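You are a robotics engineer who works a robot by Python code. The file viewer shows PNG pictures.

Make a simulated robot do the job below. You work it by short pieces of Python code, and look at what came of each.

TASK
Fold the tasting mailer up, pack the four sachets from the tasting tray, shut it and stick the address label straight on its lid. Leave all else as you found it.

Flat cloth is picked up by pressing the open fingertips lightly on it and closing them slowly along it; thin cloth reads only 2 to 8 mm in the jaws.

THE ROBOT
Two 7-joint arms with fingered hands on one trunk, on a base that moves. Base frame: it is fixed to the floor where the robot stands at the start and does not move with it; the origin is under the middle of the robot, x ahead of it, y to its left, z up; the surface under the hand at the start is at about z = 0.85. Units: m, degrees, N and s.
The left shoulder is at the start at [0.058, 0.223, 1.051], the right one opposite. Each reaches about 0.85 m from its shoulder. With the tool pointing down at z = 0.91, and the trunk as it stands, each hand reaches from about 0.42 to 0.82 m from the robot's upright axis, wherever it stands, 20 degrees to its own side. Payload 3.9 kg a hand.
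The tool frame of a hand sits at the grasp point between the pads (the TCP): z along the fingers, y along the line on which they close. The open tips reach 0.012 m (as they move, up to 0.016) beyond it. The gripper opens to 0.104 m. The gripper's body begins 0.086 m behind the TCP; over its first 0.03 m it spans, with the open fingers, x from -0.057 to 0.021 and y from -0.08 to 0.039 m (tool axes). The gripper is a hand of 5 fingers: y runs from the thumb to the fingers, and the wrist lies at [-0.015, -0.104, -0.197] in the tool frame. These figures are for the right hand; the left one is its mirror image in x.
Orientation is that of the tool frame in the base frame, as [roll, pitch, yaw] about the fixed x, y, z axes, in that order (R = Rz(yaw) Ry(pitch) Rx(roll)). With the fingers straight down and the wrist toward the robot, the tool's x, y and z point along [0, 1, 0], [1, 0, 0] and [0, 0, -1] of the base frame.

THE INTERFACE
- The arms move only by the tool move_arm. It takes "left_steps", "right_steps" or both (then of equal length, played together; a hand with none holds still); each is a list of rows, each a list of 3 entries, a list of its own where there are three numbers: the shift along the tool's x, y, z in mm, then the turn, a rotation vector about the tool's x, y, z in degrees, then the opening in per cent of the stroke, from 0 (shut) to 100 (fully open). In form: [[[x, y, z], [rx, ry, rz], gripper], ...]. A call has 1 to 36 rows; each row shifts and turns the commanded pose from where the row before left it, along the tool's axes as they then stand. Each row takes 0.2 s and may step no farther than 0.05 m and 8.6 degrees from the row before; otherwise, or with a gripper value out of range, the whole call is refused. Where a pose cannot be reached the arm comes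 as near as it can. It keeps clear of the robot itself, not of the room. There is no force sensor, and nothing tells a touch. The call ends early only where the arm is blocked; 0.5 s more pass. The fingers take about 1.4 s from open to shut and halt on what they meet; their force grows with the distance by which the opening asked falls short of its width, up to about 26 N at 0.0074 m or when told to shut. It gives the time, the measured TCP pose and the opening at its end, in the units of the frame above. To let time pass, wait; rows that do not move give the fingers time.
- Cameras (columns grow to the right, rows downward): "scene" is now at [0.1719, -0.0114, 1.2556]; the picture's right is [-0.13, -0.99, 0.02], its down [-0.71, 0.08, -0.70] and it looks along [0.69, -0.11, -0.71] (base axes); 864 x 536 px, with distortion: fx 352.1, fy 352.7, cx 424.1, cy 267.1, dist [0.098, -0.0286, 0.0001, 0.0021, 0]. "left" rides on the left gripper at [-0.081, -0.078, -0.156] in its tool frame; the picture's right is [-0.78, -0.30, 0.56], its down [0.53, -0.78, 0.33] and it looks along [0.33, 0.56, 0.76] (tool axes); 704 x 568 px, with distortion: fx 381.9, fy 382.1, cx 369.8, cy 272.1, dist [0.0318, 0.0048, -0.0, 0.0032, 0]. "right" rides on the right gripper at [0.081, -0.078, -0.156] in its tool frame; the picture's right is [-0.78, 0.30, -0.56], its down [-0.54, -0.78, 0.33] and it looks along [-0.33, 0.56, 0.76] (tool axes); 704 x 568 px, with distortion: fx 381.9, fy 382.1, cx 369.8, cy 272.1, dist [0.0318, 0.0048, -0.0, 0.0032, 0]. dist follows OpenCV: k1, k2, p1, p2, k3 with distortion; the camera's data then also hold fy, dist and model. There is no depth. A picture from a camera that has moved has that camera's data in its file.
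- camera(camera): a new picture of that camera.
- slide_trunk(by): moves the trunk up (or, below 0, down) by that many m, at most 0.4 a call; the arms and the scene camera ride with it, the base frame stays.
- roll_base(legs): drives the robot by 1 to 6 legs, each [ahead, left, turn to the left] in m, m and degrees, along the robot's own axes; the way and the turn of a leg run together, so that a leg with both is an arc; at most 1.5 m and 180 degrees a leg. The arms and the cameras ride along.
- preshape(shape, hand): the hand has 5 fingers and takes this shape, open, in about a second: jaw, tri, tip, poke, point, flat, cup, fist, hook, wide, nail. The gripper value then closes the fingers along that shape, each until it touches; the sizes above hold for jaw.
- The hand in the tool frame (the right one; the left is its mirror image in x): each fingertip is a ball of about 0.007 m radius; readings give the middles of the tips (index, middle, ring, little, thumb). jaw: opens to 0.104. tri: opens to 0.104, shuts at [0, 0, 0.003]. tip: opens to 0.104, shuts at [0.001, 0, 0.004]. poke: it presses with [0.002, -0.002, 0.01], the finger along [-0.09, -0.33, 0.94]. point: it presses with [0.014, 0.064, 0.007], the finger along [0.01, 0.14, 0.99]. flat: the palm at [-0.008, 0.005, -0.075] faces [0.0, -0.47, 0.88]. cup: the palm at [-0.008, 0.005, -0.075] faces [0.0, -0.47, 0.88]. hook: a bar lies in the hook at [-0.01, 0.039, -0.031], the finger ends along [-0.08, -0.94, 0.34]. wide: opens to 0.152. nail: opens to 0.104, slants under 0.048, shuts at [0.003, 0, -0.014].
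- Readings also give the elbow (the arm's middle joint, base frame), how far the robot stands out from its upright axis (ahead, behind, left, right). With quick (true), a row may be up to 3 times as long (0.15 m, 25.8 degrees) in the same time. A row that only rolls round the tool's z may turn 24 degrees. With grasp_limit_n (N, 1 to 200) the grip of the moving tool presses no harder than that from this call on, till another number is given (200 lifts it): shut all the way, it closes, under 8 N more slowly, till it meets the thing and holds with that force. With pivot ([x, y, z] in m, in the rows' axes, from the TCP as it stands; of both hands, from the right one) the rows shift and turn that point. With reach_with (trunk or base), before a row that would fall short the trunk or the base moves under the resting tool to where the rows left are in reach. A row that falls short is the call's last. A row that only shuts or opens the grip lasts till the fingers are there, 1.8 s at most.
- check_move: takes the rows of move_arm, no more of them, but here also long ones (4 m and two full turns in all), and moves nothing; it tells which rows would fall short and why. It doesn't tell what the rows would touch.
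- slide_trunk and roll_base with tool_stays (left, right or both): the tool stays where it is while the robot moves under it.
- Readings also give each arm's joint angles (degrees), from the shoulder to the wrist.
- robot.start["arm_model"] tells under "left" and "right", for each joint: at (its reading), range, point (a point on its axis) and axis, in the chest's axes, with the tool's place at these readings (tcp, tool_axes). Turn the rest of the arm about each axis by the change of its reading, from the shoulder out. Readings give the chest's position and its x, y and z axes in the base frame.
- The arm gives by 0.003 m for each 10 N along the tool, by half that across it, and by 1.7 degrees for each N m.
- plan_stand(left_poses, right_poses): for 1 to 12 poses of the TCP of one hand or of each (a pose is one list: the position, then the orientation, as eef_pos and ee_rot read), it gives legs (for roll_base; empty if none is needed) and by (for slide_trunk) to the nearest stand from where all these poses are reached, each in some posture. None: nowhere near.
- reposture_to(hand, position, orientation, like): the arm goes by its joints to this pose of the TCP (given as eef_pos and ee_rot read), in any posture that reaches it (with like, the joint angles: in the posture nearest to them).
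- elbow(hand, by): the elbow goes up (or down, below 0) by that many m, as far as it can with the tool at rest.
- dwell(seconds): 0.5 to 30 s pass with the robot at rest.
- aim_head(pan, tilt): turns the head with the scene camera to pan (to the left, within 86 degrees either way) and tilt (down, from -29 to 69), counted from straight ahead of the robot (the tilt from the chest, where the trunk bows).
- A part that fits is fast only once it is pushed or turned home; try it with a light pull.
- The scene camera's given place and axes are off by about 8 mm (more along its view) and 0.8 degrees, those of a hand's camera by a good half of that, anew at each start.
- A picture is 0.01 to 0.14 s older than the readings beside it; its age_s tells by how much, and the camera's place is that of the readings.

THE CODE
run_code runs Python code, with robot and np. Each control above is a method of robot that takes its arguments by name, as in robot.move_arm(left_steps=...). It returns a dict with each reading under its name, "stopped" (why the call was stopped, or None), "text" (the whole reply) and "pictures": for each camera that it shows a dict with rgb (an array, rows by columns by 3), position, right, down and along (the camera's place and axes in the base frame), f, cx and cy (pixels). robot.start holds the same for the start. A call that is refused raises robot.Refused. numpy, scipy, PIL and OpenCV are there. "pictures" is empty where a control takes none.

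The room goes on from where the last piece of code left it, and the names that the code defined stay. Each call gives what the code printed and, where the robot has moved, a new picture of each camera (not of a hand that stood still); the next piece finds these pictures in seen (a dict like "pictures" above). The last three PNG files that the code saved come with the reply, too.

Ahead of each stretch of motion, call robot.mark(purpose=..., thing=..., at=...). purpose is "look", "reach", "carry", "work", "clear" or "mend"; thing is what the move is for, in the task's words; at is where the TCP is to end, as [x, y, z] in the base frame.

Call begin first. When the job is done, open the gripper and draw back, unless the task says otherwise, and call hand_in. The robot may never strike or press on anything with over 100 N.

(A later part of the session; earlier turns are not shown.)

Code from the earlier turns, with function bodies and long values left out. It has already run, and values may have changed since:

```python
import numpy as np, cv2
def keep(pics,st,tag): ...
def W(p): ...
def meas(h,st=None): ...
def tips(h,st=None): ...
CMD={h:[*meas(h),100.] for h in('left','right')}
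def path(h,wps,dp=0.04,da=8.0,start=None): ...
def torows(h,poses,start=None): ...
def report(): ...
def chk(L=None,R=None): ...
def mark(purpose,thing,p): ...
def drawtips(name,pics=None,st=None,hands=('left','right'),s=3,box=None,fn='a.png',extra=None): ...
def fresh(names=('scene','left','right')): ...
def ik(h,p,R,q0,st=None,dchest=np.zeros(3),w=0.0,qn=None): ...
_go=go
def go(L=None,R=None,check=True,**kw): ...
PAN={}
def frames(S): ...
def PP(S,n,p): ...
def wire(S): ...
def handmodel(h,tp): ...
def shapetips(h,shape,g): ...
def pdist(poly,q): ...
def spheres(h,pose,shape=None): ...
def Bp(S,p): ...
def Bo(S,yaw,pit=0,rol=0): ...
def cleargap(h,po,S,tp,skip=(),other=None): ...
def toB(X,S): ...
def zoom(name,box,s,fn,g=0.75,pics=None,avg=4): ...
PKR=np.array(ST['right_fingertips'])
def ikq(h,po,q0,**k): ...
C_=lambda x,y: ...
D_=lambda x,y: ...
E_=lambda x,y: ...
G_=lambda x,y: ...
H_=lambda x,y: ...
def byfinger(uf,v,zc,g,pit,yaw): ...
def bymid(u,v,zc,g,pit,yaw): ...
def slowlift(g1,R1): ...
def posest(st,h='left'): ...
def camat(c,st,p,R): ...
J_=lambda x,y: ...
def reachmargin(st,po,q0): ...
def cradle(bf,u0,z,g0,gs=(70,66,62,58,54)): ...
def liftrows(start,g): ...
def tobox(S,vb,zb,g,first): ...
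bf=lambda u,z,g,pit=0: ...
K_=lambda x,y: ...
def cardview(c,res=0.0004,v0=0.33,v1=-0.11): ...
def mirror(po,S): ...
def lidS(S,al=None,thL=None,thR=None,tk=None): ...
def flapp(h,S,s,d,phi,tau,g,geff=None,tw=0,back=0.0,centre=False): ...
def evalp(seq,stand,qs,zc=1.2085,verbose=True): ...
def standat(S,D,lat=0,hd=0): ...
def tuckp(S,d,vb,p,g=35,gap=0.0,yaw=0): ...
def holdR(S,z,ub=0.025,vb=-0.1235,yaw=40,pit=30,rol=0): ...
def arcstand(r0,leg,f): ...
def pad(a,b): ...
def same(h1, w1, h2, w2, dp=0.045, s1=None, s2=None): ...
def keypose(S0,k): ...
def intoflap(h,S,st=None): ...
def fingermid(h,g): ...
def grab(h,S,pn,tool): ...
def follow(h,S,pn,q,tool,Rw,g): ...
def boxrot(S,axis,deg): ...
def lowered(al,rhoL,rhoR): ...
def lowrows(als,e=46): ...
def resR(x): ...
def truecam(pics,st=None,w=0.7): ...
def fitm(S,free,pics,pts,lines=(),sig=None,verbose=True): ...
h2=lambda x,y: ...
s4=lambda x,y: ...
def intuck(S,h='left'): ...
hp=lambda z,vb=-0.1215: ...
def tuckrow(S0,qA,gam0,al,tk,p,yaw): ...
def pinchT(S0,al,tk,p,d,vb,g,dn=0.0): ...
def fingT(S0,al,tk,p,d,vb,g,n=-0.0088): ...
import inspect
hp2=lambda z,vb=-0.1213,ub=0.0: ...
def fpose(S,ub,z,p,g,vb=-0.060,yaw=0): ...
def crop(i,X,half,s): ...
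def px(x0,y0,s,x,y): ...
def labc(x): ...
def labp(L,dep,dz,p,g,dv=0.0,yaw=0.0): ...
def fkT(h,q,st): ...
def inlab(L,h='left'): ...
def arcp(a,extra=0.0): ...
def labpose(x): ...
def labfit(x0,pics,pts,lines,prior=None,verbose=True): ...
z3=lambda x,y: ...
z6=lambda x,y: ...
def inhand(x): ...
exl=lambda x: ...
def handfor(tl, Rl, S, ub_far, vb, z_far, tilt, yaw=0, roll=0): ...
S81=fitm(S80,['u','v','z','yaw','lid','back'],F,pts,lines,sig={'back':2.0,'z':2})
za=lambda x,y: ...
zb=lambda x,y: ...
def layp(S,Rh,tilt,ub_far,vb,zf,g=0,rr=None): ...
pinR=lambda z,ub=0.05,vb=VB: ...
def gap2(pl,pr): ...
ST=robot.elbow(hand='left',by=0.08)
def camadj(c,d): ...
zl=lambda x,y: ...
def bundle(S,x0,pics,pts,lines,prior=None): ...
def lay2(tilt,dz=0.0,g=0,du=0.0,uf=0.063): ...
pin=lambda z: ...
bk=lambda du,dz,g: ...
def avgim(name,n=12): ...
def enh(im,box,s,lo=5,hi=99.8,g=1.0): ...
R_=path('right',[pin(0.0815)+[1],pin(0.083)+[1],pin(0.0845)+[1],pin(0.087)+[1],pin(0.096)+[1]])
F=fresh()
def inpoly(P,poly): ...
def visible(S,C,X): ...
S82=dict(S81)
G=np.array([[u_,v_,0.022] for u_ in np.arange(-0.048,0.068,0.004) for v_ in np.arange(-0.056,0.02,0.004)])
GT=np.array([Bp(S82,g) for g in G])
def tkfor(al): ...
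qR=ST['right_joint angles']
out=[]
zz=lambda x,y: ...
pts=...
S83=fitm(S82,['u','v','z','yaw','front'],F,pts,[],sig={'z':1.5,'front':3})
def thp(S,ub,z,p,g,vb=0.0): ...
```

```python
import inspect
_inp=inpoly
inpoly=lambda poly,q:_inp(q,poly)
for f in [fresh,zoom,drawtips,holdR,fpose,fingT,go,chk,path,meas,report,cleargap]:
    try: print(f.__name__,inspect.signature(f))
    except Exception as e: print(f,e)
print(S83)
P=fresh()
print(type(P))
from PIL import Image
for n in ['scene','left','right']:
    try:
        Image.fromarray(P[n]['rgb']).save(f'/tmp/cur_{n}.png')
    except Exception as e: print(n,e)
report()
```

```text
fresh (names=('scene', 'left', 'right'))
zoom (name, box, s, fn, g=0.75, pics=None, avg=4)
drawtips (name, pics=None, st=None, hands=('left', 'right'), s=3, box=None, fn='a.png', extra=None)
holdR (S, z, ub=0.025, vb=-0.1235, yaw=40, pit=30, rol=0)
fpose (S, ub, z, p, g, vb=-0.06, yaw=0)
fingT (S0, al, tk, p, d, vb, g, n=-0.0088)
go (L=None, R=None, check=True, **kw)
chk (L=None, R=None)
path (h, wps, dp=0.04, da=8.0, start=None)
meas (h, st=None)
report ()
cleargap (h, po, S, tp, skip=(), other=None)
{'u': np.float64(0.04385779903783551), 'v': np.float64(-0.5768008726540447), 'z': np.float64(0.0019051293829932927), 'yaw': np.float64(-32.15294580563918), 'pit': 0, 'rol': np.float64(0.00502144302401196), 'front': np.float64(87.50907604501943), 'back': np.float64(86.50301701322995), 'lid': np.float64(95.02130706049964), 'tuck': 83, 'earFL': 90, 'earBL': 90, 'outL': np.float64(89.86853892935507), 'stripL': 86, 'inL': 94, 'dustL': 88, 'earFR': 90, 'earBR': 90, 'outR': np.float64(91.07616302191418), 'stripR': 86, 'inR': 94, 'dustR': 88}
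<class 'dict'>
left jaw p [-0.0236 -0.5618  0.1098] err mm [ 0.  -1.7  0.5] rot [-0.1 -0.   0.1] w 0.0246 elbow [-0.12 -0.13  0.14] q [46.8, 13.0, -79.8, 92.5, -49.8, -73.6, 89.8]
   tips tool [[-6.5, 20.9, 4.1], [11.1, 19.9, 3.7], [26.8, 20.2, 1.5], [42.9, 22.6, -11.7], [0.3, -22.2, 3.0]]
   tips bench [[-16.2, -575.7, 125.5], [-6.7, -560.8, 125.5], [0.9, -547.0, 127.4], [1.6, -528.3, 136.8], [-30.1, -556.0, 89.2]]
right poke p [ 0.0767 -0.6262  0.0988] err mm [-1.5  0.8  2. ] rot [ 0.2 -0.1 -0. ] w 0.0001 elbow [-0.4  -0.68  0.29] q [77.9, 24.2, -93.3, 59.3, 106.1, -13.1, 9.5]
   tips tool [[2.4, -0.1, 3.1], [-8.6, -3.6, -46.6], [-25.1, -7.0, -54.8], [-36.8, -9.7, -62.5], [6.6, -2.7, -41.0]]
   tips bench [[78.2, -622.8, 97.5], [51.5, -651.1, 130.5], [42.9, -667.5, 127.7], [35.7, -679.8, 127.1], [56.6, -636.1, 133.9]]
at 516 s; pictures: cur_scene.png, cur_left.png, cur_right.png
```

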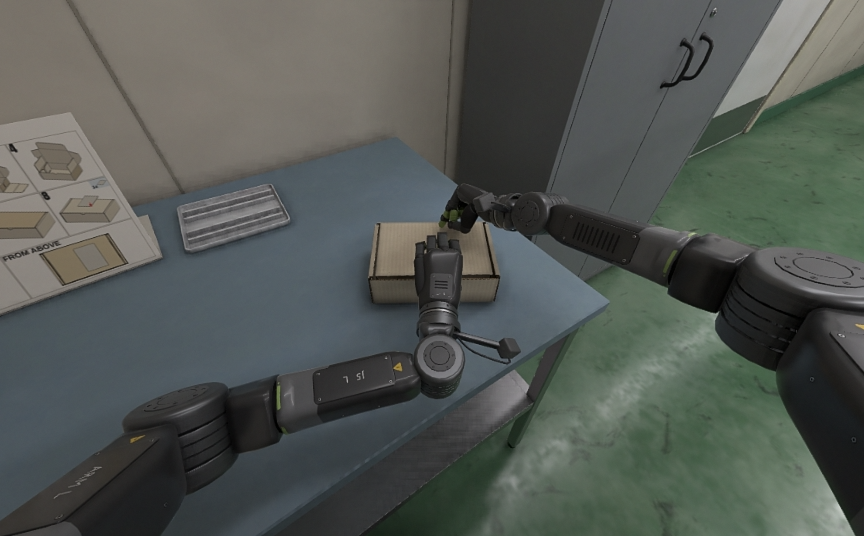

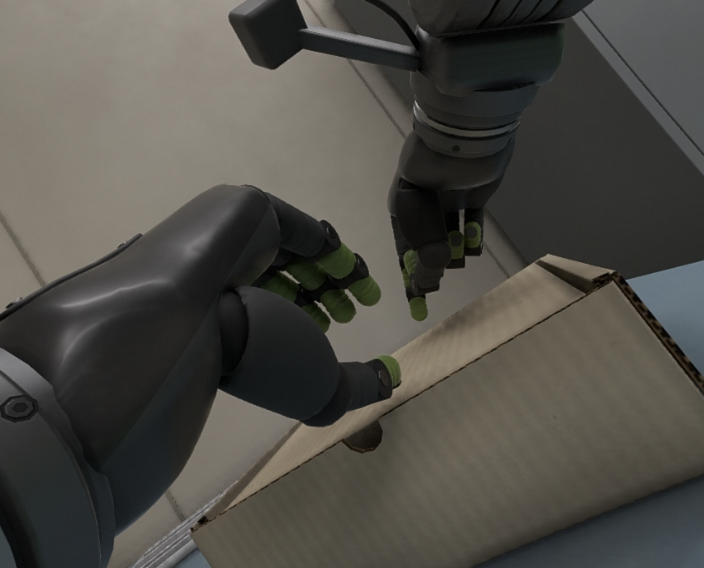

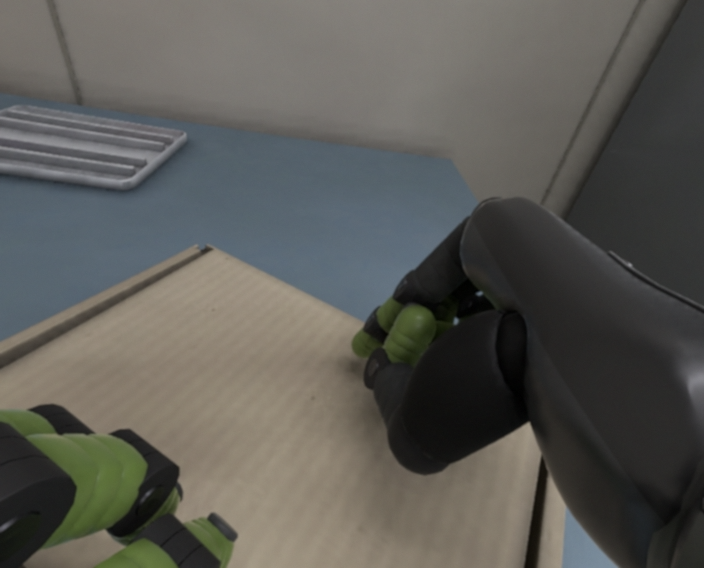

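```python
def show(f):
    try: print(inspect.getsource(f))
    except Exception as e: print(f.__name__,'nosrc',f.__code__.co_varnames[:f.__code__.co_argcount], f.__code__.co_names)
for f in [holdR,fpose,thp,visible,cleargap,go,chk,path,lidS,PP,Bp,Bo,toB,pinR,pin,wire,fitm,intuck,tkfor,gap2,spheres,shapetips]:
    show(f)
print(holdR(S83,0.0765,0,-0.1198,42,40,15))
print(thp(S83,-0.0785,0.074,45,60,0))
print(CMD)
```

```text
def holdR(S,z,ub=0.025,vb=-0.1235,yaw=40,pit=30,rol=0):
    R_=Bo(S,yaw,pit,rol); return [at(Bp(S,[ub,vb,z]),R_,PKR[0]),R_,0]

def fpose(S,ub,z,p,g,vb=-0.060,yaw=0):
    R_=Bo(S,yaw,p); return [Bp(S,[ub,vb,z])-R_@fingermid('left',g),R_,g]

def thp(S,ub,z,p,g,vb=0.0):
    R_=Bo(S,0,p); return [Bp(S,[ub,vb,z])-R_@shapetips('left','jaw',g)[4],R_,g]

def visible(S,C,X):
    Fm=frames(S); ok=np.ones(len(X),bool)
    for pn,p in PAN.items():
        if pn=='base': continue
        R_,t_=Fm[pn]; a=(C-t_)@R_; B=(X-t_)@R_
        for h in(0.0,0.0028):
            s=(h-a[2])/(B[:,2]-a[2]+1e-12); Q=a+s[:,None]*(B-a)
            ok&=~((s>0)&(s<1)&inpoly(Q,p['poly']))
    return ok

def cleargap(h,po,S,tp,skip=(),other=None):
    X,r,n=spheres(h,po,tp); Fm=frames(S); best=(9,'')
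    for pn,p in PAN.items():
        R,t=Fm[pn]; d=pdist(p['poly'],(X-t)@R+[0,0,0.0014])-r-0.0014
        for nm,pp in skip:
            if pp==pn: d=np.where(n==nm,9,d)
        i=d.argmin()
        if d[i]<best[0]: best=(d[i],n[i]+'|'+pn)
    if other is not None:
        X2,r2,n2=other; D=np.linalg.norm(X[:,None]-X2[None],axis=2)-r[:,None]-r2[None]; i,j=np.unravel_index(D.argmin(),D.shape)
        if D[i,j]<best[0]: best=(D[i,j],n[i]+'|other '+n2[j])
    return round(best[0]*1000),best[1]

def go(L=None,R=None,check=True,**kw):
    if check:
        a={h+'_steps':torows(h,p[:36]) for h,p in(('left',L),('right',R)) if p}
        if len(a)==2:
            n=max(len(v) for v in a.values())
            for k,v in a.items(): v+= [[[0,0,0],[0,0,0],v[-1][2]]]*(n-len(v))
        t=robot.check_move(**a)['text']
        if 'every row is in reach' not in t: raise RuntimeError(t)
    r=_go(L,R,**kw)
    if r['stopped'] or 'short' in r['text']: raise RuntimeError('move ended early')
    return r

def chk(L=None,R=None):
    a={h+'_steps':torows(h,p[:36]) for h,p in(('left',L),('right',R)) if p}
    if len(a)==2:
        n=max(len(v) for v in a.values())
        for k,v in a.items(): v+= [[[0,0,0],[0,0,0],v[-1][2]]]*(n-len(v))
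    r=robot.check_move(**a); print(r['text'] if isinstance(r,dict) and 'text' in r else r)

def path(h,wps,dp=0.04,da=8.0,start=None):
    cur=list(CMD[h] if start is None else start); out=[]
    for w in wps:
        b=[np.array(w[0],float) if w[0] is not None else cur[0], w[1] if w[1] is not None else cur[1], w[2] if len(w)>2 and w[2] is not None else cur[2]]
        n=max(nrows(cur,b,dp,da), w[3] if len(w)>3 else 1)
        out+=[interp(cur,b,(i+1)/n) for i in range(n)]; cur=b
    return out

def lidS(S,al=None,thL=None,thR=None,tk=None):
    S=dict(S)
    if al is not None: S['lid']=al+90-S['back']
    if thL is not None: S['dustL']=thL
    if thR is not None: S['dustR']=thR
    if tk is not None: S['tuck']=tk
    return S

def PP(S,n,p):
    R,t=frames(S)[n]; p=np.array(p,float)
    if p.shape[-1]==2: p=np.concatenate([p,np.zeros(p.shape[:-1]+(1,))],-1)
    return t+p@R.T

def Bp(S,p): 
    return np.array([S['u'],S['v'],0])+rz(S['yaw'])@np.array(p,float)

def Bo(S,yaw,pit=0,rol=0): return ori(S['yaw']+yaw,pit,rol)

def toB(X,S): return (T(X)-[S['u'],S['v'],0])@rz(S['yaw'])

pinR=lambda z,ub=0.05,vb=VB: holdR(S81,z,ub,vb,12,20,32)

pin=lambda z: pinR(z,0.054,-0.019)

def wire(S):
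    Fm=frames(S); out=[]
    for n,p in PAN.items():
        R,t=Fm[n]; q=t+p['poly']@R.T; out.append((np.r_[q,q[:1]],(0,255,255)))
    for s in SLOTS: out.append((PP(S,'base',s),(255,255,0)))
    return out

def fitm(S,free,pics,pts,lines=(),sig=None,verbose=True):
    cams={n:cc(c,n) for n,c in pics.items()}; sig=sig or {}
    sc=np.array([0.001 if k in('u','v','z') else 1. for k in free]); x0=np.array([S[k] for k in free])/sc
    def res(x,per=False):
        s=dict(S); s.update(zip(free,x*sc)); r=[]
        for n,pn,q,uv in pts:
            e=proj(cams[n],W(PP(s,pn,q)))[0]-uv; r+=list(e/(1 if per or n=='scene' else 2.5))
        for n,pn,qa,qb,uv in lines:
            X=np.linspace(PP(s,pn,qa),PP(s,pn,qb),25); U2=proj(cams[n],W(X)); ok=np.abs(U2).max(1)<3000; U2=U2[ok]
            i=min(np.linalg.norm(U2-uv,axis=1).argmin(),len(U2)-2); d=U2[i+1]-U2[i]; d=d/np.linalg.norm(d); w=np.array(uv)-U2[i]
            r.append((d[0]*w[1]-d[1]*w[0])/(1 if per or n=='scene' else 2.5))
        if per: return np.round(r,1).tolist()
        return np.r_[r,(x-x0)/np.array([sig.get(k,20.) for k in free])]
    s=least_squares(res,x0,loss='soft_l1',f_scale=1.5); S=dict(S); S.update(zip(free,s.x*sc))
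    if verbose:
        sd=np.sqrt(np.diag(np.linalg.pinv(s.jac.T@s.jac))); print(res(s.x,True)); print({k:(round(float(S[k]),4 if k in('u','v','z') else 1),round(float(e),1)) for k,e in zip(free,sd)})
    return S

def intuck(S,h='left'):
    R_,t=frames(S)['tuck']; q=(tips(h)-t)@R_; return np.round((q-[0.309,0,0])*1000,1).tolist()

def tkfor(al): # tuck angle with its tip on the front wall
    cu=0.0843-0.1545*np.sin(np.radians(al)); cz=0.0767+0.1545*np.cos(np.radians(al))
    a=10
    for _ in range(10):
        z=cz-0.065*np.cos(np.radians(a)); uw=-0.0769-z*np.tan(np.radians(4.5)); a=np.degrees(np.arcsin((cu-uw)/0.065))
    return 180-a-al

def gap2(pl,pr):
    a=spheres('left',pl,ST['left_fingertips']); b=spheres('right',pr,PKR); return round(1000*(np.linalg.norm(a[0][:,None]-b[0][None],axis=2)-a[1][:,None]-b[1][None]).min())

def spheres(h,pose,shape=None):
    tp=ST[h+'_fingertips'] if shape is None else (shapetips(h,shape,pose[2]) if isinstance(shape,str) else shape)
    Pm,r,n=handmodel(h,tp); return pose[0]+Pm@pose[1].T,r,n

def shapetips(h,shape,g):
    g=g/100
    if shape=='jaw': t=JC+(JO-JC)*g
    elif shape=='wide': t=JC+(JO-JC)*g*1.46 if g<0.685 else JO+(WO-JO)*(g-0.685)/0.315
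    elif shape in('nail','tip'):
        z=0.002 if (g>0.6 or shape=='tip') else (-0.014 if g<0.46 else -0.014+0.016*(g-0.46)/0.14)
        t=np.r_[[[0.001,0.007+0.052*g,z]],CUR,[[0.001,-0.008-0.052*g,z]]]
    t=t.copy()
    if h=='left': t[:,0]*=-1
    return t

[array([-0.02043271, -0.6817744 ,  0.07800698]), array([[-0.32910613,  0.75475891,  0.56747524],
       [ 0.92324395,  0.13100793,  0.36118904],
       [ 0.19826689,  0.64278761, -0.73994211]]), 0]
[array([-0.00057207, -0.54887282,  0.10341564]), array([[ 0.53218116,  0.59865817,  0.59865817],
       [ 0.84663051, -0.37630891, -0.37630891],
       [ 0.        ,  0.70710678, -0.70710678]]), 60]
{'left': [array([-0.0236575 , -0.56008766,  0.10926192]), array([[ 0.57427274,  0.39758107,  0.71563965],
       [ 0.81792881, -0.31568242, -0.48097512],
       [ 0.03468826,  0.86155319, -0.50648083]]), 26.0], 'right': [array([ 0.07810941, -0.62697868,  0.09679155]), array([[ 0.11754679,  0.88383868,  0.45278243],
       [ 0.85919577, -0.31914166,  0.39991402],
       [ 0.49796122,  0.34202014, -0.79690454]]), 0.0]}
at 516 s; pictures: none, as the robot has not moved
```

```python
def visible(S,C,X):
    Fm=frames(S); ok=np.ones(len(X),bool)
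    for pn,p in PAN.items():
        if pn=='base': continue
        R_,t_=Fm[pn]; a=(C-t_)@R_; B=(X-t_)@R_
        for h in(0.0,-0.0028):
            s=(h-a[2])/(B[:,2]-a[2]+1e-12); Q=a+s[:,None]*(B-a)
            ok&=~((s>0)&(s<1)&_inp(Q,p['poly']))
    return ok
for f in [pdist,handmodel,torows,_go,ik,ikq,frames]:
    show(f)
print(GT.shape, np.round(toB(W(GT[0]),S83),3), np.round(toB(W(GT[-1]),S83),3))
for n in ['front','tuck','lid','dustR','back']: print(n,np.round(PAN[n]['poly'][:,:2]*1000).tolist())
```

```text
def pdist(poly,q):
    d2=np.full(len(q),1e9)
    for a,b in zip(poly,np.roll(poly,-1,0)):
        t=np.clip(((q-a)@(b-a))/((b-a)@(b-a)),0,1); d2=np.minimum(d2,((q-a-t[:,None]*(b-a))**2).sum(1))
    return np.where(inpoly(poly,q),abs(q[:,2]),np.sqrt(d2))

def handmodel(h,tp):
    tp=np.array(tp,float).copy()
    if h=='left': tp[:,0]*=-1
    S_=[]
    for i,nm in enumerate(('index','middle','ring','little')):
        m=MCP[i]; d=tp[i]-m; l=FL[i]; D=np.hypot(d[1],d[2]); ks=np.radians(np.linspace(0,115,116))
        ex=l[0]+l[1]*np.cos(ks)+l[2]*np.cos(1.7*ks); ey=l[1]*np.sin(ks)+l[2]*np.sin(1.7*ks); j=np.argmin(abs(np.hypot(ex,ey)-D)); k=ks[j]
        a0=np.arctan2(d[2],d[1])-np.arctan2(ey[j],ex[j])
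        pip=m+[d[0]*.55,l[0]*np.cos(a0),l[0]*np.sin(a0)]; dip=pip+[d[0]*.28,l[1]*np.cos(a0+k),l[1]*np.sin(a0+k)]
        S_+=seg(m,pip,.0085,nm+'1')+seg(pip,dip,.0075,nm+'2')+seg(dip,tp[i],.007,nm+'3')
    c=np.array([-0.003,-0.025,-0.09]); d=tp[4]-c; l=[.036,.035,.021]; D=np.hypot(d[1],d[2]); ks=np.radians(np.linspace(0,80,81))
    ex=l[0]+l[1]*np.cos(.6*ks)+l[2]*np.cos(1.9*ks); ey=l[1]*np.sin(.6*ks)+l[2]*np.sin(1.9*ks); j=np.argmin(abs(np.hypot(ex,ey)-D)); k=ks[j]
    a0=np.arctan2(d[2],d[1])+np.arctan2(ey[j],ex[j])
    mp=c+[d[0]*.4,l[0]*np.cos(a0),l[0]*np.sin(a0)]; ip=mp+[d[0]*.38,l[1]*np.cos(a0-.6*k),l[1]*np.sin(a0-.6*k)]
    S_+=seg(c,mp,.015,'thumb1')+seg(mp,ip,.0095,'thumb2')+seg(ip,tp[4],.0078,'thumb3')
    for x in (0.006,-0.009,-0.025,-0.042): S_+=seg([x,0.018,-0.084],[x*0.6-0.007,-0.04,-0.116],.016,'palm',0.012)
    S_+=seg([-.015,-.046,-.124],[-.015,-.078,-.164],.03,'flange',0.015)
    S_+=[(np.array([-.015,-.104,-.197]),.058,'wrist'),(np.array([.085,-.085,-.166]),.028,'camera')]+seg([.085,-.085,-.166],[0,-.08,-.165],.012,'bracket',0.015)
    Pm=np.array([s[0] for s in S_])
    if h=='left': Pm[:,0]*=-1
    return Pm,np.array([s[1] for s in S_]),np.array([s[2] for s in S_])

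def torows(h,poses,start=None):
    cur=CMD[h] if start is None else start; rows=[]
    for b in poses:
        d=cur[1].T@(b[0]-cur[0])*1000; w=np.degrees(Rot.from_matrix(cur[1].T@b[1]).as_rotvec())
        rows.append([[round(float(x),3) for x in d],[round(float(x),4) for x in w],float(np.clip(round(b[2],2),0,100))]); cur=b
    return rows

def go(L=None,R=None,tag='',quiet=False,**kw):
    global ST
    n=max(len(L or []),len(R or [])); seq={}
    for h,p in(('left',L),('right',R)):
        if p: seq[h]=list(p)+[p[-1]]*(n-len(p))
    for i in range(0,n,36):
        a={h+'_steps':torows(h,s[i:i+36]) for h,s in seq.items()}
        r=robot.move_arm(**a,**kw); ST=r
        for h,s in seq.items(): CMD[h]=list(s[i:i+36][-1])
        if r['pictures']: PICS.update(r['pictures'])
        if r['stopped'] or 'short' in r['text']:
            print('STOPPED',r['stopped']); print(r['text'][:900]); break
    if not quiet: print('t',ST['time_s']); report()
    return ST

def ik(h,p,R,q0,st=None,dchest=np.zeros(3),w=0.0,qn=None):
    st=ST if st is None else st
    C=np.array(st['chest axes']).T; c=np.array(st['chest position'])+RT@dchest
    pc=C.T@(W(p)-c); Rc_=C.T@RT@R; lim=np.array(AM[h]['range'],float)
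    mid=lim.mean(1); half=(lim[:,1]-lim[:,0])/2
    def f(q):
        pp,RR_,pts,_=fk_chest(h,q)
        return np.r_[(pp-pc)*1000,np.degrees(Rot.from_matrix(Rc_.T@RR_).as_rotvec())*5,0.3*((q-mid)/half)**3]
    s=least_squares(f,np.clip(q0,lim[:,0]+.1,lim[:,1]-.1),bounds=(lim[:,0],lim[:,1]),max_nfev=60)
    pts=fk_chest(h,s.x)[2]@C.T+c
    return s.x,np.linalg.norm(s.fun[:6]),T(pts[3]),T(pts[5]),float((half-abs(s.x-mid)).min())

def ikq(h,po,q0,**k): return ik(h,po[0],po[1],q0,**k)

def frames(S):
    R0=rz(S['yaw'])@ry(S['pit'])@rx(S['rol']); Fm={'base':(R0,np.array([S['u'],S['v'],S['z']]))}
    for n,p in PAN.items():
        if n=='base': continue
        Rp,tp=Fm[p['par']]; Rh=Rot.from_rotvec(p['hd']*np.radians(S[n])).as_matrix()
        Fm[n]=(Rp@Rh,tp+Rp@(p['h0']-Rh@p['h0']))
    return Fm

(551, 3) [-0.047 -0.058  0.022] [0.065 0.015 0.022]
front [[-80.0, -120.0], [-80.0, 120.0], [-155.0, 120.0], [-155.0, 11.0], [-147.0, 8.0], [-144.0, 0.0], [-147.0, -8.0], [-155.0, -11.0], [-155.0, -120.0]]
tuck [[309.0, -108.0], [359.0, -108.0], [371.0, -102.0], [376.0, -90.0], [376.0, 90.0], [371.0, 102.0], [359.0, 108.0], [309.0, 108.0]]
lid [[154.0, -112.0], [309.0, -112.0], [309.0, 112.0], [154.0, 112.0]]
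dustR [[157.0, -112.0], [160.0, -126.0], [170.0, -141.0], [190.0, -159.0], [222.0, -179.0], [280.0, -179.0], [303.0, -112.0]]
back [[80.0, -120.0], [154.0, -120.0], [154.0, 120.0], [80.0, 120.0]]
at 516 s; pictures: none, as the robot has not moved
```

```python
Sx=dict(S83); Sx['lid']=91.5+90-Sx['back']; 
q0=ST['right_joints'] if 'right_joints' in ST else None
print([k for k in ST.keys()])
```

```text
['stopped', 'text', 'time_s', 'left_eef_pos', 'left_ee_rot', 'left_gripper_width', 'left_shape', 'left_fingertips', 'left_joint angles', 'left_elbow', 'right_eef_pos', 'right_ee_rot', 'right_gripper_width', 'right_shape', 'right_fingertips', 'right_joint angles', 'right_elbow', "right joints allow a turn about the tool's z of", 'trunk travel left (down, up)', 'robot x, y, heading', 'stands out', 'chest position', 'chest axes', 'head pan, tilt', 'pictures']
at 516 s; pictures: none, as the robot has not moved
```

```python
q0=np.array(ST['right_joint angles']); qL0=np.array(ST['left_joint angles'])
camR=np.array([0.081,-0.078,-0.156]); alR=np.array([-0.33,0.56,0.76]); rtR=np.array([-0.78,0.30,-0.56]); dnR=np.array([-0.54,-0.78,0.33])
res=[]
for ub in (-0.02,0.0,0.02):
  for yaw in (15,30,42,55):
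    for pit in (25,40,50):
      for rol in (10,22,32):
        po=holdR(Sx,0.085,ub,-0.1213,yaw,pit,rol); C=po[0]+po[1]@camR
        vs=[]
        for al in (84,80,76):
            S_=lidS(Sx,al,None,None,tkfor(al)); ok=visible(S_,C,GT)
            d=(GT-C)@po[1]; x=d@rtR/(d@alR)*382+370; y=d@dnR/(d@alR)*382+272
            ok&=(x>0)&(x<704)&(y>0)&(y<568); vs.append(int(ok.sum()))
        if sum(vs)>0:
            q,e,el,wr,mg=ikq('right',po,q0)
            res.append((sum(vs),vs,ub,yaw,pit,rol,round(e,1),round(mg),np.round(q).tolist(),np.round(toB(W(C),Sx),3).tolist(),cleargap('right',po,lidS(Sx,78,None,None,tkfor(78)),PKR,skip=[('index3','stripR'),('index3','outR'),('index3','inR')])))
res.sort(key=lambda r:-r[0])
for r in res[:25]: print(r)
for p in (35,45,55,60):
  for g in (40,60,80):
    po=thp(Sx,-0.080,0.0735,p,g,0); q,e,el,wr,mg=ikq('left',po,qL0)
    print(p,g,cleargap('left',po,Sx,'jaw',skip=[('thumb3','tuck'),('thumb3','lid')]),cleargap('left',po,Sx,'jaw',skip=[('thumb3','tuck'),('thumb3','lid'),('thumb3','front')]),round(e,1),round(mg),np.round(el,3),np.round(wr,3),np.round(q))
```

```text
(370, [99, 126, 145], 0.02, 15, 50, 32, np.float64(0.0), 61, [61.0, 38.0, -84.0, 64.0, 42.0, 27.0, 49.0], [-0.154, -0.186, 0.138], (-1, 'index3|dustR'))
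(330, [85, 110, 135], 0.02, 30, 50, 22, np.float64(0.0), 52, [68.0, 37.0, -95.0, 58.0, 35.0, 34.0, 57.0], [-0.147, -0.203, 0.139], (-1, 'index3|dustR'))
(319, [52, 112, 155], 0.0, 42, 40, 10, np.float64(0.0), 40, [79.0, 40.0, -107.0, 67.0, 29.0, 26.0, 62.0], [-0.159, -0.198, 0.165], (-1, 'index3|dustR'))
(310, [46, 105, 159], 0.02, 42, 40, 10, np.float64(0.0), 50, [48.0, 27.0, -35.0, 60.0, 109.0, -41.0, -63.0], [-0.139, -0.198, 0.165], (-1, 'index3|dustR'))
(297, [52, 107, 138], -0.02, 30, 40, 32, np.float64(0.0), 46, [73.0, 40.0, -101.0, 63.0, 23.0, 36.0, 79.0], [-0.161, -0.223, 0.17], (-1, 'index3|dustR'))
(296, [83, 98, 115], 0.0, 30, 50, 22, np.float64(0.0), 52, [68.0, 40.0, -95.0, 65.0, 39.0, 32.0, 52.0], [-0.167, -0.203, 0.139], (-1, 'index3|dustR'))
(282, [49, 101, 132], 0.0, 30, 40, 32, np.float64(0.0), 44, [46.0, 26.0, -32.0, 55.0, 120.0, -49.0, -60.0], [-0.141, -0.223, 0.17], (-1, 'index3|dustR'))
(278, [51, 100, 127], -0.02, 42, 40, 22, np.float64(0.0), 46, [46.0, 29.0, -34.0, 59.0, 118.0, -52.0, -63.0], [-0.157, -0.227, 0.17], (-1, 'index3|dustR'))
(276, [54, 101, 121], -0.02, 42, 40, 10, np.float64(0.0), 46, [76.0, 44.0, -101.0, 74.0, 22.0, 22.0, 65.0], [-0.179, -0.198, 0.165], (-1, 'index2|dustR'))
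(275, [38, 89, 148], 0.0, 30, 40, 22, np.float64(0.0), 48, [74.0, 41.0, -99.0, 68.0, 27.0, 23.0, 70.0], [-0.156, -0.197, 0.17], (-1, 'index3|dustR'))
(266, [56, 93, 117], -0.02, 55, 40, 10, np.float64(0.0), 34, [53.0, 33.0, -48.0, 58.0, 130.0, -51.0, -75.0], [-0.157, -0.231, 0.165], (-1, 'index2|dustR'))
(265, [34, 83, 148], 0.02, 30, 40, 22, np.float64(0.0), 40, [49.0, 31.0, -45.0, 61.0, 124.0, -33.0, -60.0], [-0.136, -0.197, 0.17], (-1, 'index3|dustR'))
(265, [68, 89, 108], 0.02, 42, 50, 10, np.float64(0.0), 50, [70.0, 36.0, -97.0, 57.0, 30.0, 35.0, 55.0], [-0.147, -0.205, 0.135], (-1, 'index3|dustR'))
(262, [46, 95, 121], 0.02, 30, 40, 32, np.float64(0.0), 44, [49.0, 21.0, -26.0, 46.0, 114.0, -54.0, -62.0], [-0.121, -0.223, 0.17], (-1, 'index3|dustR'))
(260, [45, 94, 121], 0.0, 42, 40, 22, np.float64(0.0), 43, [51.0, 26.0, -36.0, 51.0, 121.0, -54.0, -67.0], [-0.137, -0.227, 0.17], (-1, 'index3|dustR'))
(260, [73, 86, 101], 0.02, 30, 50, 10, np.float64(0.0), 59, [65.0, 41.0, -88.0, 71.0, 56.0, 19.0, 25.0], [-0.161, -0.169, 0.135], (-1, 'index3|dustR'))
(252, [40, 96, 116], -0.02, 30, 40, 22, np.float64(0.0), 41, [77.0, 44.0, -106.0, 74.0, 40.0, 23.0, 58.0], [-0.176, -0.197, 0.17], (-1, 'index3|dustR'))
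(249, [53, 85, 111], 0.0, 55, 40, 10, np.float64(0.0), 38, [55.0, 28.0, -44.0, 49.0, 126.0, -55.0, -77.0], [-0.137, -0.231, 0.165], (-1, 'index3|dustR'))
(247, [46, 89, 112], 0.02, 42, 40, 22, np.float64(0.0), 39, [54.0, 21.0, -30.0, 41.0, 115.0, -59.0, -69.0], [-0.117, -0.227, 0.17], (-1, 'index3|dustR'))
(239, [67, 81, 91], 0.0, 15, 50, 32, np.float64(0.0), 64, [54.0, 41.0, -74.0, 71.0, 33.0, 22.0, 52.0], [-0.174, -0.186, 0.138], (-1, 'index3|dustR'))
(232, [62, 79, 91], 0.0, 42, 50, 10, np.float64(0.0), 55, [68.0, 40.0, -92.0, 64.0, 28.0, 32.0, 54.0], [-0.167, -0.205, 0.135], (-1, 'index3|dustR'))
(231, [51, 78, 102], 0.02, 55, 40, 10, np.float64(0.0), 31, [61.0, 24.0, -50.0, 38.0, 133.0, -57.0, -82.0], [-0.117, -0.231, 0.165], (-1, 'index3|dustR'))
(215, [21, 60, 134], 0.02, 15, 40, 32, np.float64(0.0), 50, [42.0, 30.0, -38.0, 67.0, 114.0, -25.0, -47.0], [-0.142, -0.183, 0.17], (-1, 'index3|dustR'))
(209, [49, 70, 90], -0.02, 42, 40, 32, np.float64(0.0), 36, [53.0, 25.0, -38.0, 43.0, 128.0, -64.0, -68.0], [-0.137, -0.25, 0.17], (-1, 'index3|dustR'))
(208, [51, 70, 87], -0.02, 55, 40, 22, np.float64(0.0), 25, [61.0, 25.0, -53.0, 35.0, 139.0, -69.0, -79.0], [-0.13, -0.256, 0.17], (-1, 'index3|dustR'))
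35 40 (-1, 'thumb3|front') (9, 'thumb2|front') 0.0 33 [-0.138 -0.135  0.118] [-0.165 -0.428  0.194] [ 42.  10. -59.  96. -24. -74.  65.]
35 60 (-1, 'thumb3|front') (10, 'thumb2|front') 0.0 33 [-0.13  -0.139  0.127] [-0.158 -0.432  0.2  ] [ 44.  10. -60.  95. -22. -74.  66.]
35 80 (-1, 'thumb3|front') (12, 'thumb2|front') 0.0 33 [-0.123 -0.143  0.135] [-0.151 -0.437  0.205] [ 46.  10. -61.  93. -20. -73.  66.]
45 40 (-1, 'thumb3|front') (9, 'thumb2|front') 0.0 35 [-0.138 -0.122  0.114] [-0.181 -0.418  0.161] [ 41.  12. -65.  96. -36. -71.  74.]
45 60 (-1, 'thumb3|front') (9, 'thumb2|front') 0.0 35 [-0.133 -0.126  0.119] [-0.174 -0.422  0.169] [ 42.  12. -65.  95. -35. -71.  74.]
45 80 (-1, 'thumb3|front') (11, 'thumb2|front') 0.0 34 [-0.134 -0.13   0.12 ] [-0.168 -0.426  0.176] [ 42.  11. -63.  95. -34. -70.  72.]
55 40 (-1, 'thumb3|front') (8, 'thumb2|front') 0.0 36 [-0.137 -0.114  0.112] [-0.191 -0.411  0.126] [ 40.  13. -71.  94. -49. -71.  85.]
55 60 (-1, 'thumb3|front') (9, 'thumb2|front') 0.0 36 [-0.131 -0.117  0.118] [-0.186 -0.415  0.135] [ 42.  13. -71.  94. -47. -71.  85.]
55 80 (-1, 'thumb3|front') (11, 'thumb2|front') 0.0 36 [-0.128 -0.12   0.122] [-0.181 -0.418  0.143] [ 43.  13. -70.  94. -46. -71.  84.]
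60 40 (-1, 'thumb3|front') (8, 'thumb2|front') 0.0 36 [-0.141 -0.111  0.108] [-0.194 -0.409  0.108] [ 39.  13. -72.  92. -56. -70.  89.]
60 60 (-1, 'thumb3|front') (9, 'thumb2|front') 0.0 36 [-0.139 -0.114  0.11 ] [-0.19  -0.412  0.117] [ 40.  13. -71.  92. -55. -70.  88.]
60 80 (-1, 'thumb3|front') (11, 'thumb2|front') 0.0 36 [-0.137 -0.116  0.112] [-0.185 -0.415  0.126] [ 40.  13. -70.  93. -54. -69.  87.]
at 516 s; pictures: none, as the robot has not moved
```

```python
hR=lambda z,vb=-0.1205: holdR(Sx,z,0.02,vb,18,48,30)
Rp=path('right',[tuple(holdR(Sx,0.101,0.04,-0.07,15,34,31))+(3,),tuple(hR(0.094))+(3,)],dp=0.03)
Lp=path('left',[tuple(thp(Sx,-0.094,0.090,55,40,-0.012))+(3,),tuple(thp(Sx,-0.096,0.0755,50,50,0.0))+(3,)],dp=0.03)
print(len(Lp),len(Rp))
for a,b in zip(Lp,Rp): print(cleargap('left',a,Sx,'jaw'),cleargap('right',b,Sx,PKR),gap2(a,b))
chk(L=Lp,R=Rp)
mark('mend','address label (look whether it is inside the mailer)',Lp[-1][0])
go(L=Lp,R=Rp)
P=fresh()
drawtips('left',pics=P,s=2,fn='a.png',extra=wire(Sx))
drawtips('right',pics=P,s=2,fn='b.png',extra=wire(Sx))
```

```text
6 6
(4, 'thumb3|front') (12, 'index3|lid') 53
(4, 'thumb3|front') (14, 'index3|lid') 60
(7, 'thumb3|front') (16, 'index3|lid') 74
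(4, 'thumb3|front') (14, 'index3|lid') 90
(4, 'thumb3|front') (11, 'index3|lid') 85
(6, 'thumb3|front') (8, 'index3|stripR') 89
every row is in reach
left fingertips at the last pose, as now bent (base frame): [[0.342, -0.513, 0.967], [0.355, -0.502, 0.966], [0.367, -0.491, 0.969], [0.374, -0.474, 0.979], [0.33, -0.486, 0.935]]
right fingertips at the last pose, as now bent (base frame): [[0.299, -0.646, 0.945], [0.254, -0.657, 0.967], [0.242, -0.671, 0.965], [0.233, -0.681, 0.963], [0.262, -0.643, 0.97]]
t 518.1
left jaw p [-0.0205 -0.5384  0.1048] err mm [ 0.  -2.1  1.6] rot [ 0.2  0.1 -0. ] w 0.0495 elbow [-0.11 -0.12  0.14] q [46.3, 14.9, -75.8, 98.8, -38.2, -77.9, 83.3]
   tips tool [[-5.7, 33.0, 3.9], [11.0, 32.9, 3.9], [26.9, 33.0, 0.9], [42.6, 36.1, -11.9], [-0.2, -32.9, 3.6]]
   tips bench [[-3.0, -556.1, 127.5], [5.9, -541.9, 127.4], [12.4, -527.3, 129.4], [14.2, -509.8, 140.1], [-36.3, -528.7, 77.3]]
right poke p [-0.0065 -0.6937  0.0956] err mm [-1.7 -0.7  0.9] rot [ 0.2  0.2 -0.1] w 0.0001 elbow [-0.5  -0.64  0.14] q [39.2, 27.3, -31.6, 66.4, 124.0, -29.1, -65.3]
   tips tool [[2.4, -0.1, 3.1], [-8.6, -3.6, -46.6], [-25.1, -7.0, -54.8], [-36.8, -9.7, -62.5], [6.6, -2.7, -41.0]]
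   tips bench [[-4.7, -690.4, 94.5], [-42.2, -716.6, 117.1], [-48.0, -734.1, 113.8], [-53.7, -747.1, 112.4], [-39.8, -700.7, 119.6]]
at 518 s; pictures: scene, right, left, a.png, b.png
```

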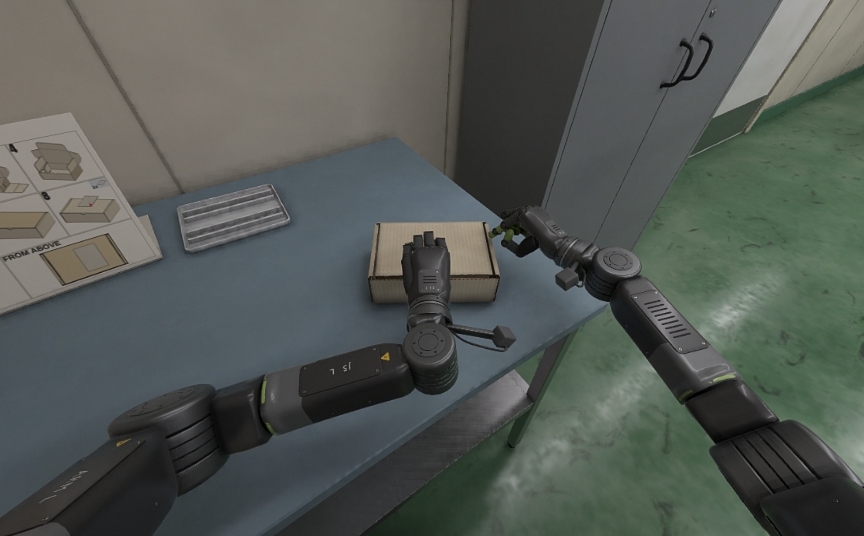

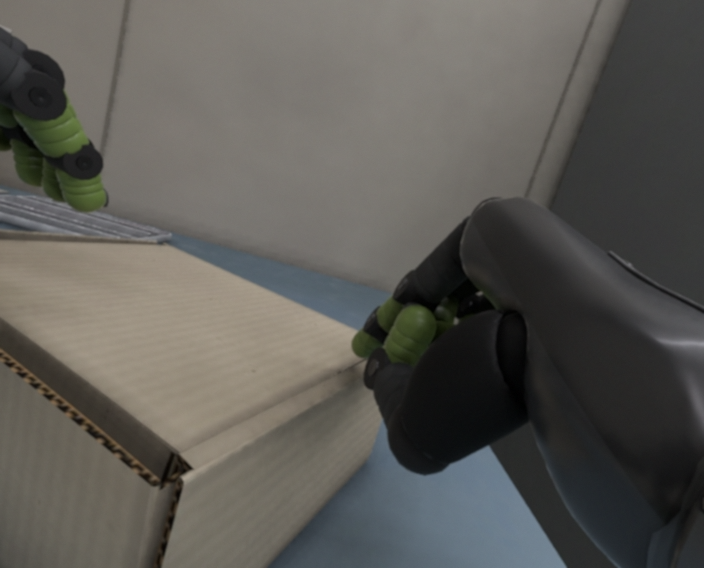

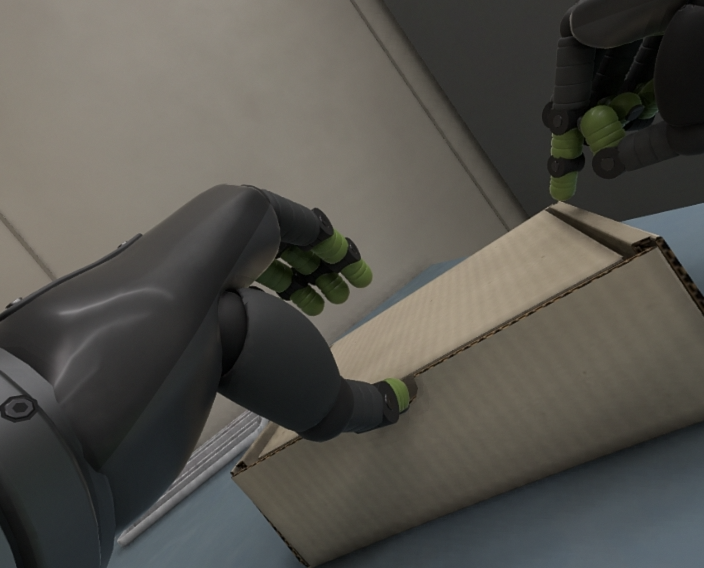

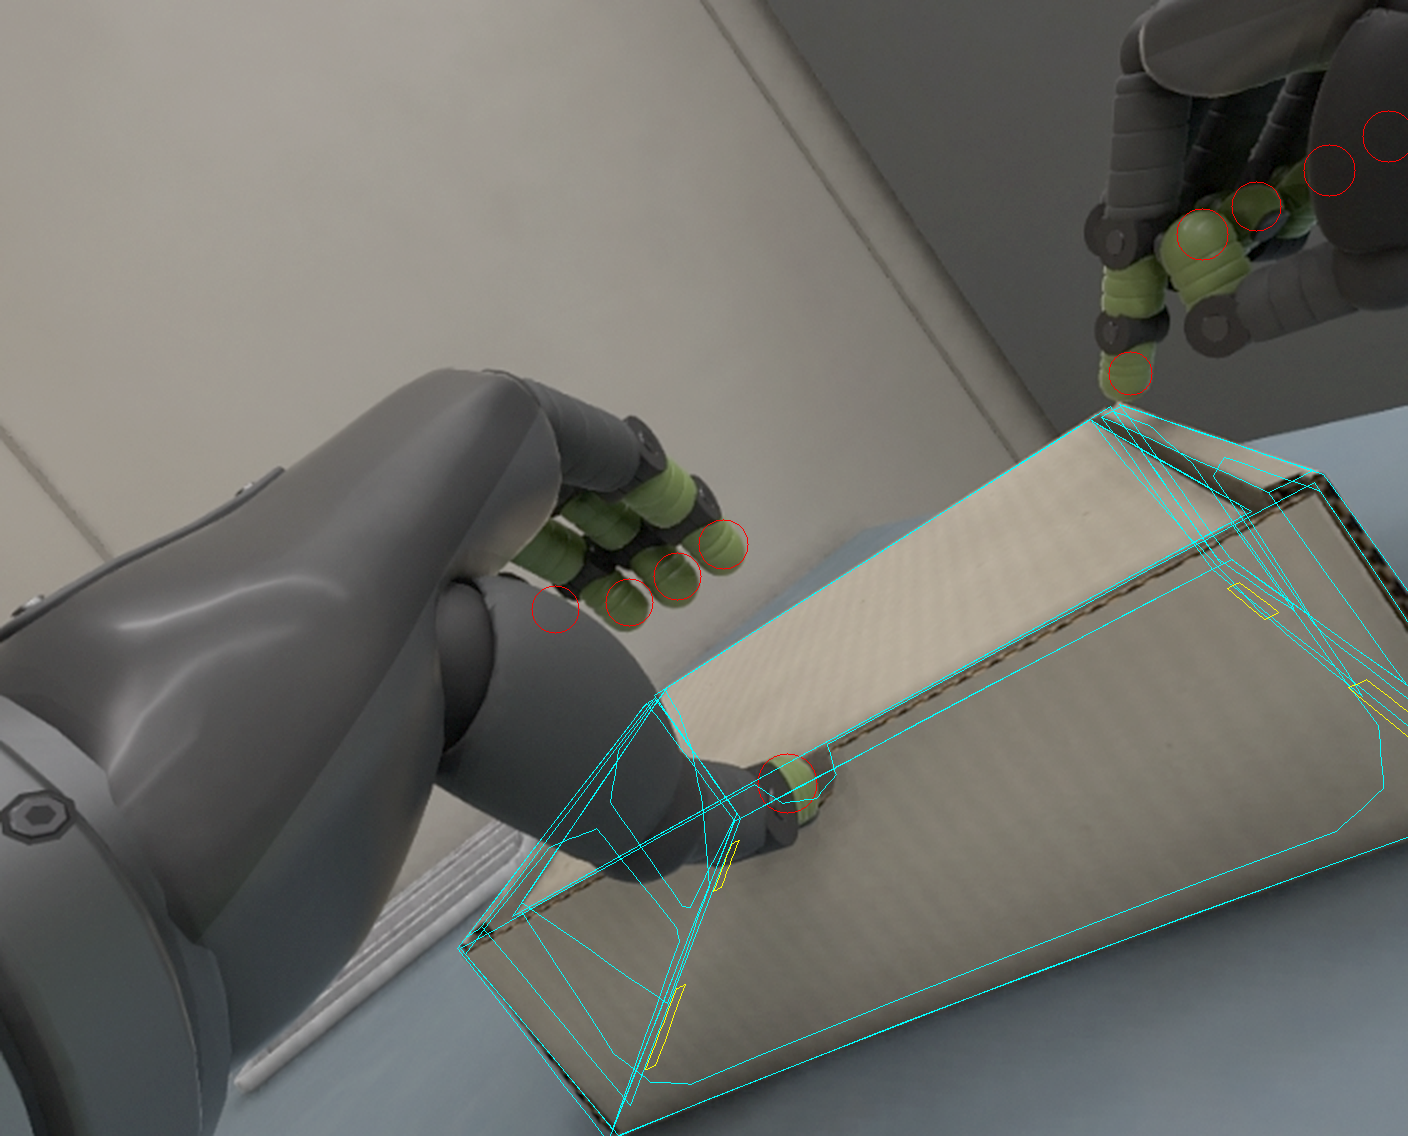

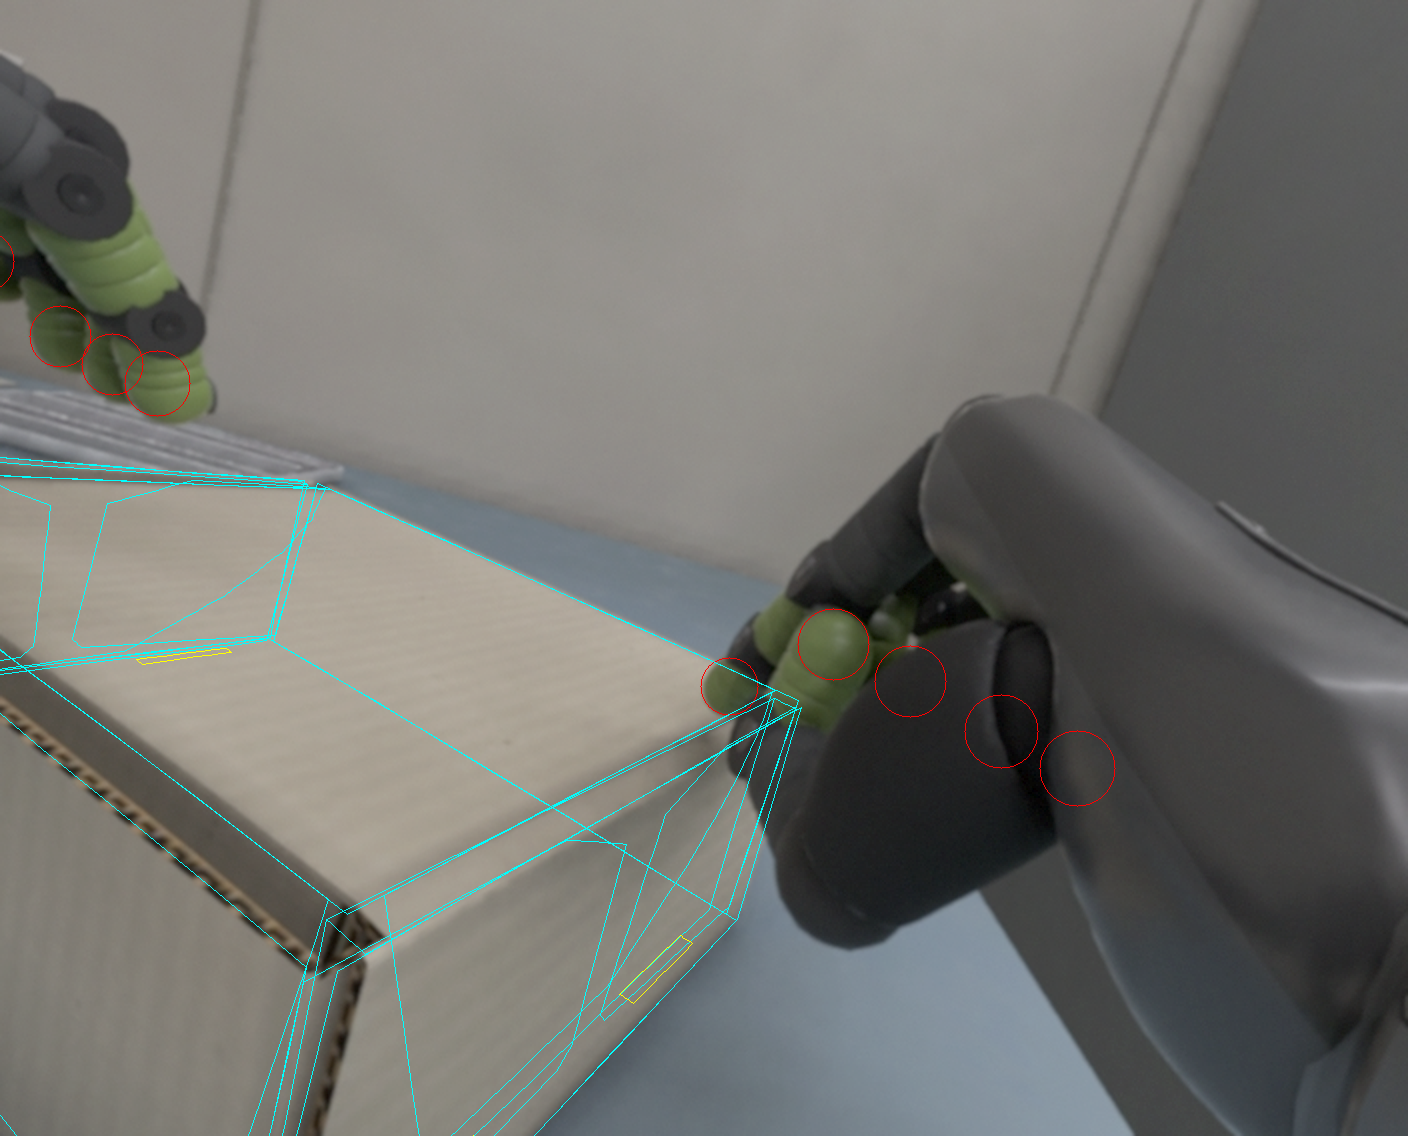

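```python
zoom('right',(120,400,260,520),8,'a.png',pics=P)
zoom('right',(280,300,420,420),8,'b.png',pics=P)
zoom('left',(340,330,480,450),8,'c.png',pics=P)
for n in ['outR','stripR','inR','earFR']: print(n,np.round(PAN[n]['poly'][:,:2]*1000,1).tolist())
print(Sx)
```

```text
outR [[-80.5, -124.3], [-80.5, -198.7], [80.5, -198.7], [80.5, -124.3]]
stripR [[-76.5, -198.7], [-76.5, -206.6], [76.5, -206.6], [76.5, -198.7]]
inR [[-76.5, -206.6], [-73.7, -279.0], [73.7, -279.0], [76.5, -206.6]]
earFR [[-82.5, -120.5], [-82.5, -192.0], [-86.0, -195.5], [-137.0, -195.5], [-149.0, -171.0], [-152.5, -120.5]]
{'u': np.float64(0.04385779903783551), 'v': np.float64(-0.5768008726540447), 'z': np.float64(0.0019051293829932927), 'yaw': np.float64(-32.15294580563918), 'pit': 0, 'rol': np.float64(0.00502144302401196), 'front': np.float64(87.50907604501943), 'back': np.float64(86.50301701322995), 'lid': np.float64(94.99698298677005), 'tuck': 83, 'earFL': 90, 'earBL': 90, 'outL': np.float64(89.86853892935507), 'stripL': 86, 'inL': 94, 'dustL': 88, 'earFR': 90, 'earBR': 90, 'outR': np.float64(91.07616302191418), 'stripR': 86, 'inR': 94, 'dustR': 88}
at 518 s; pictures: a.png, b.png, c.png
```

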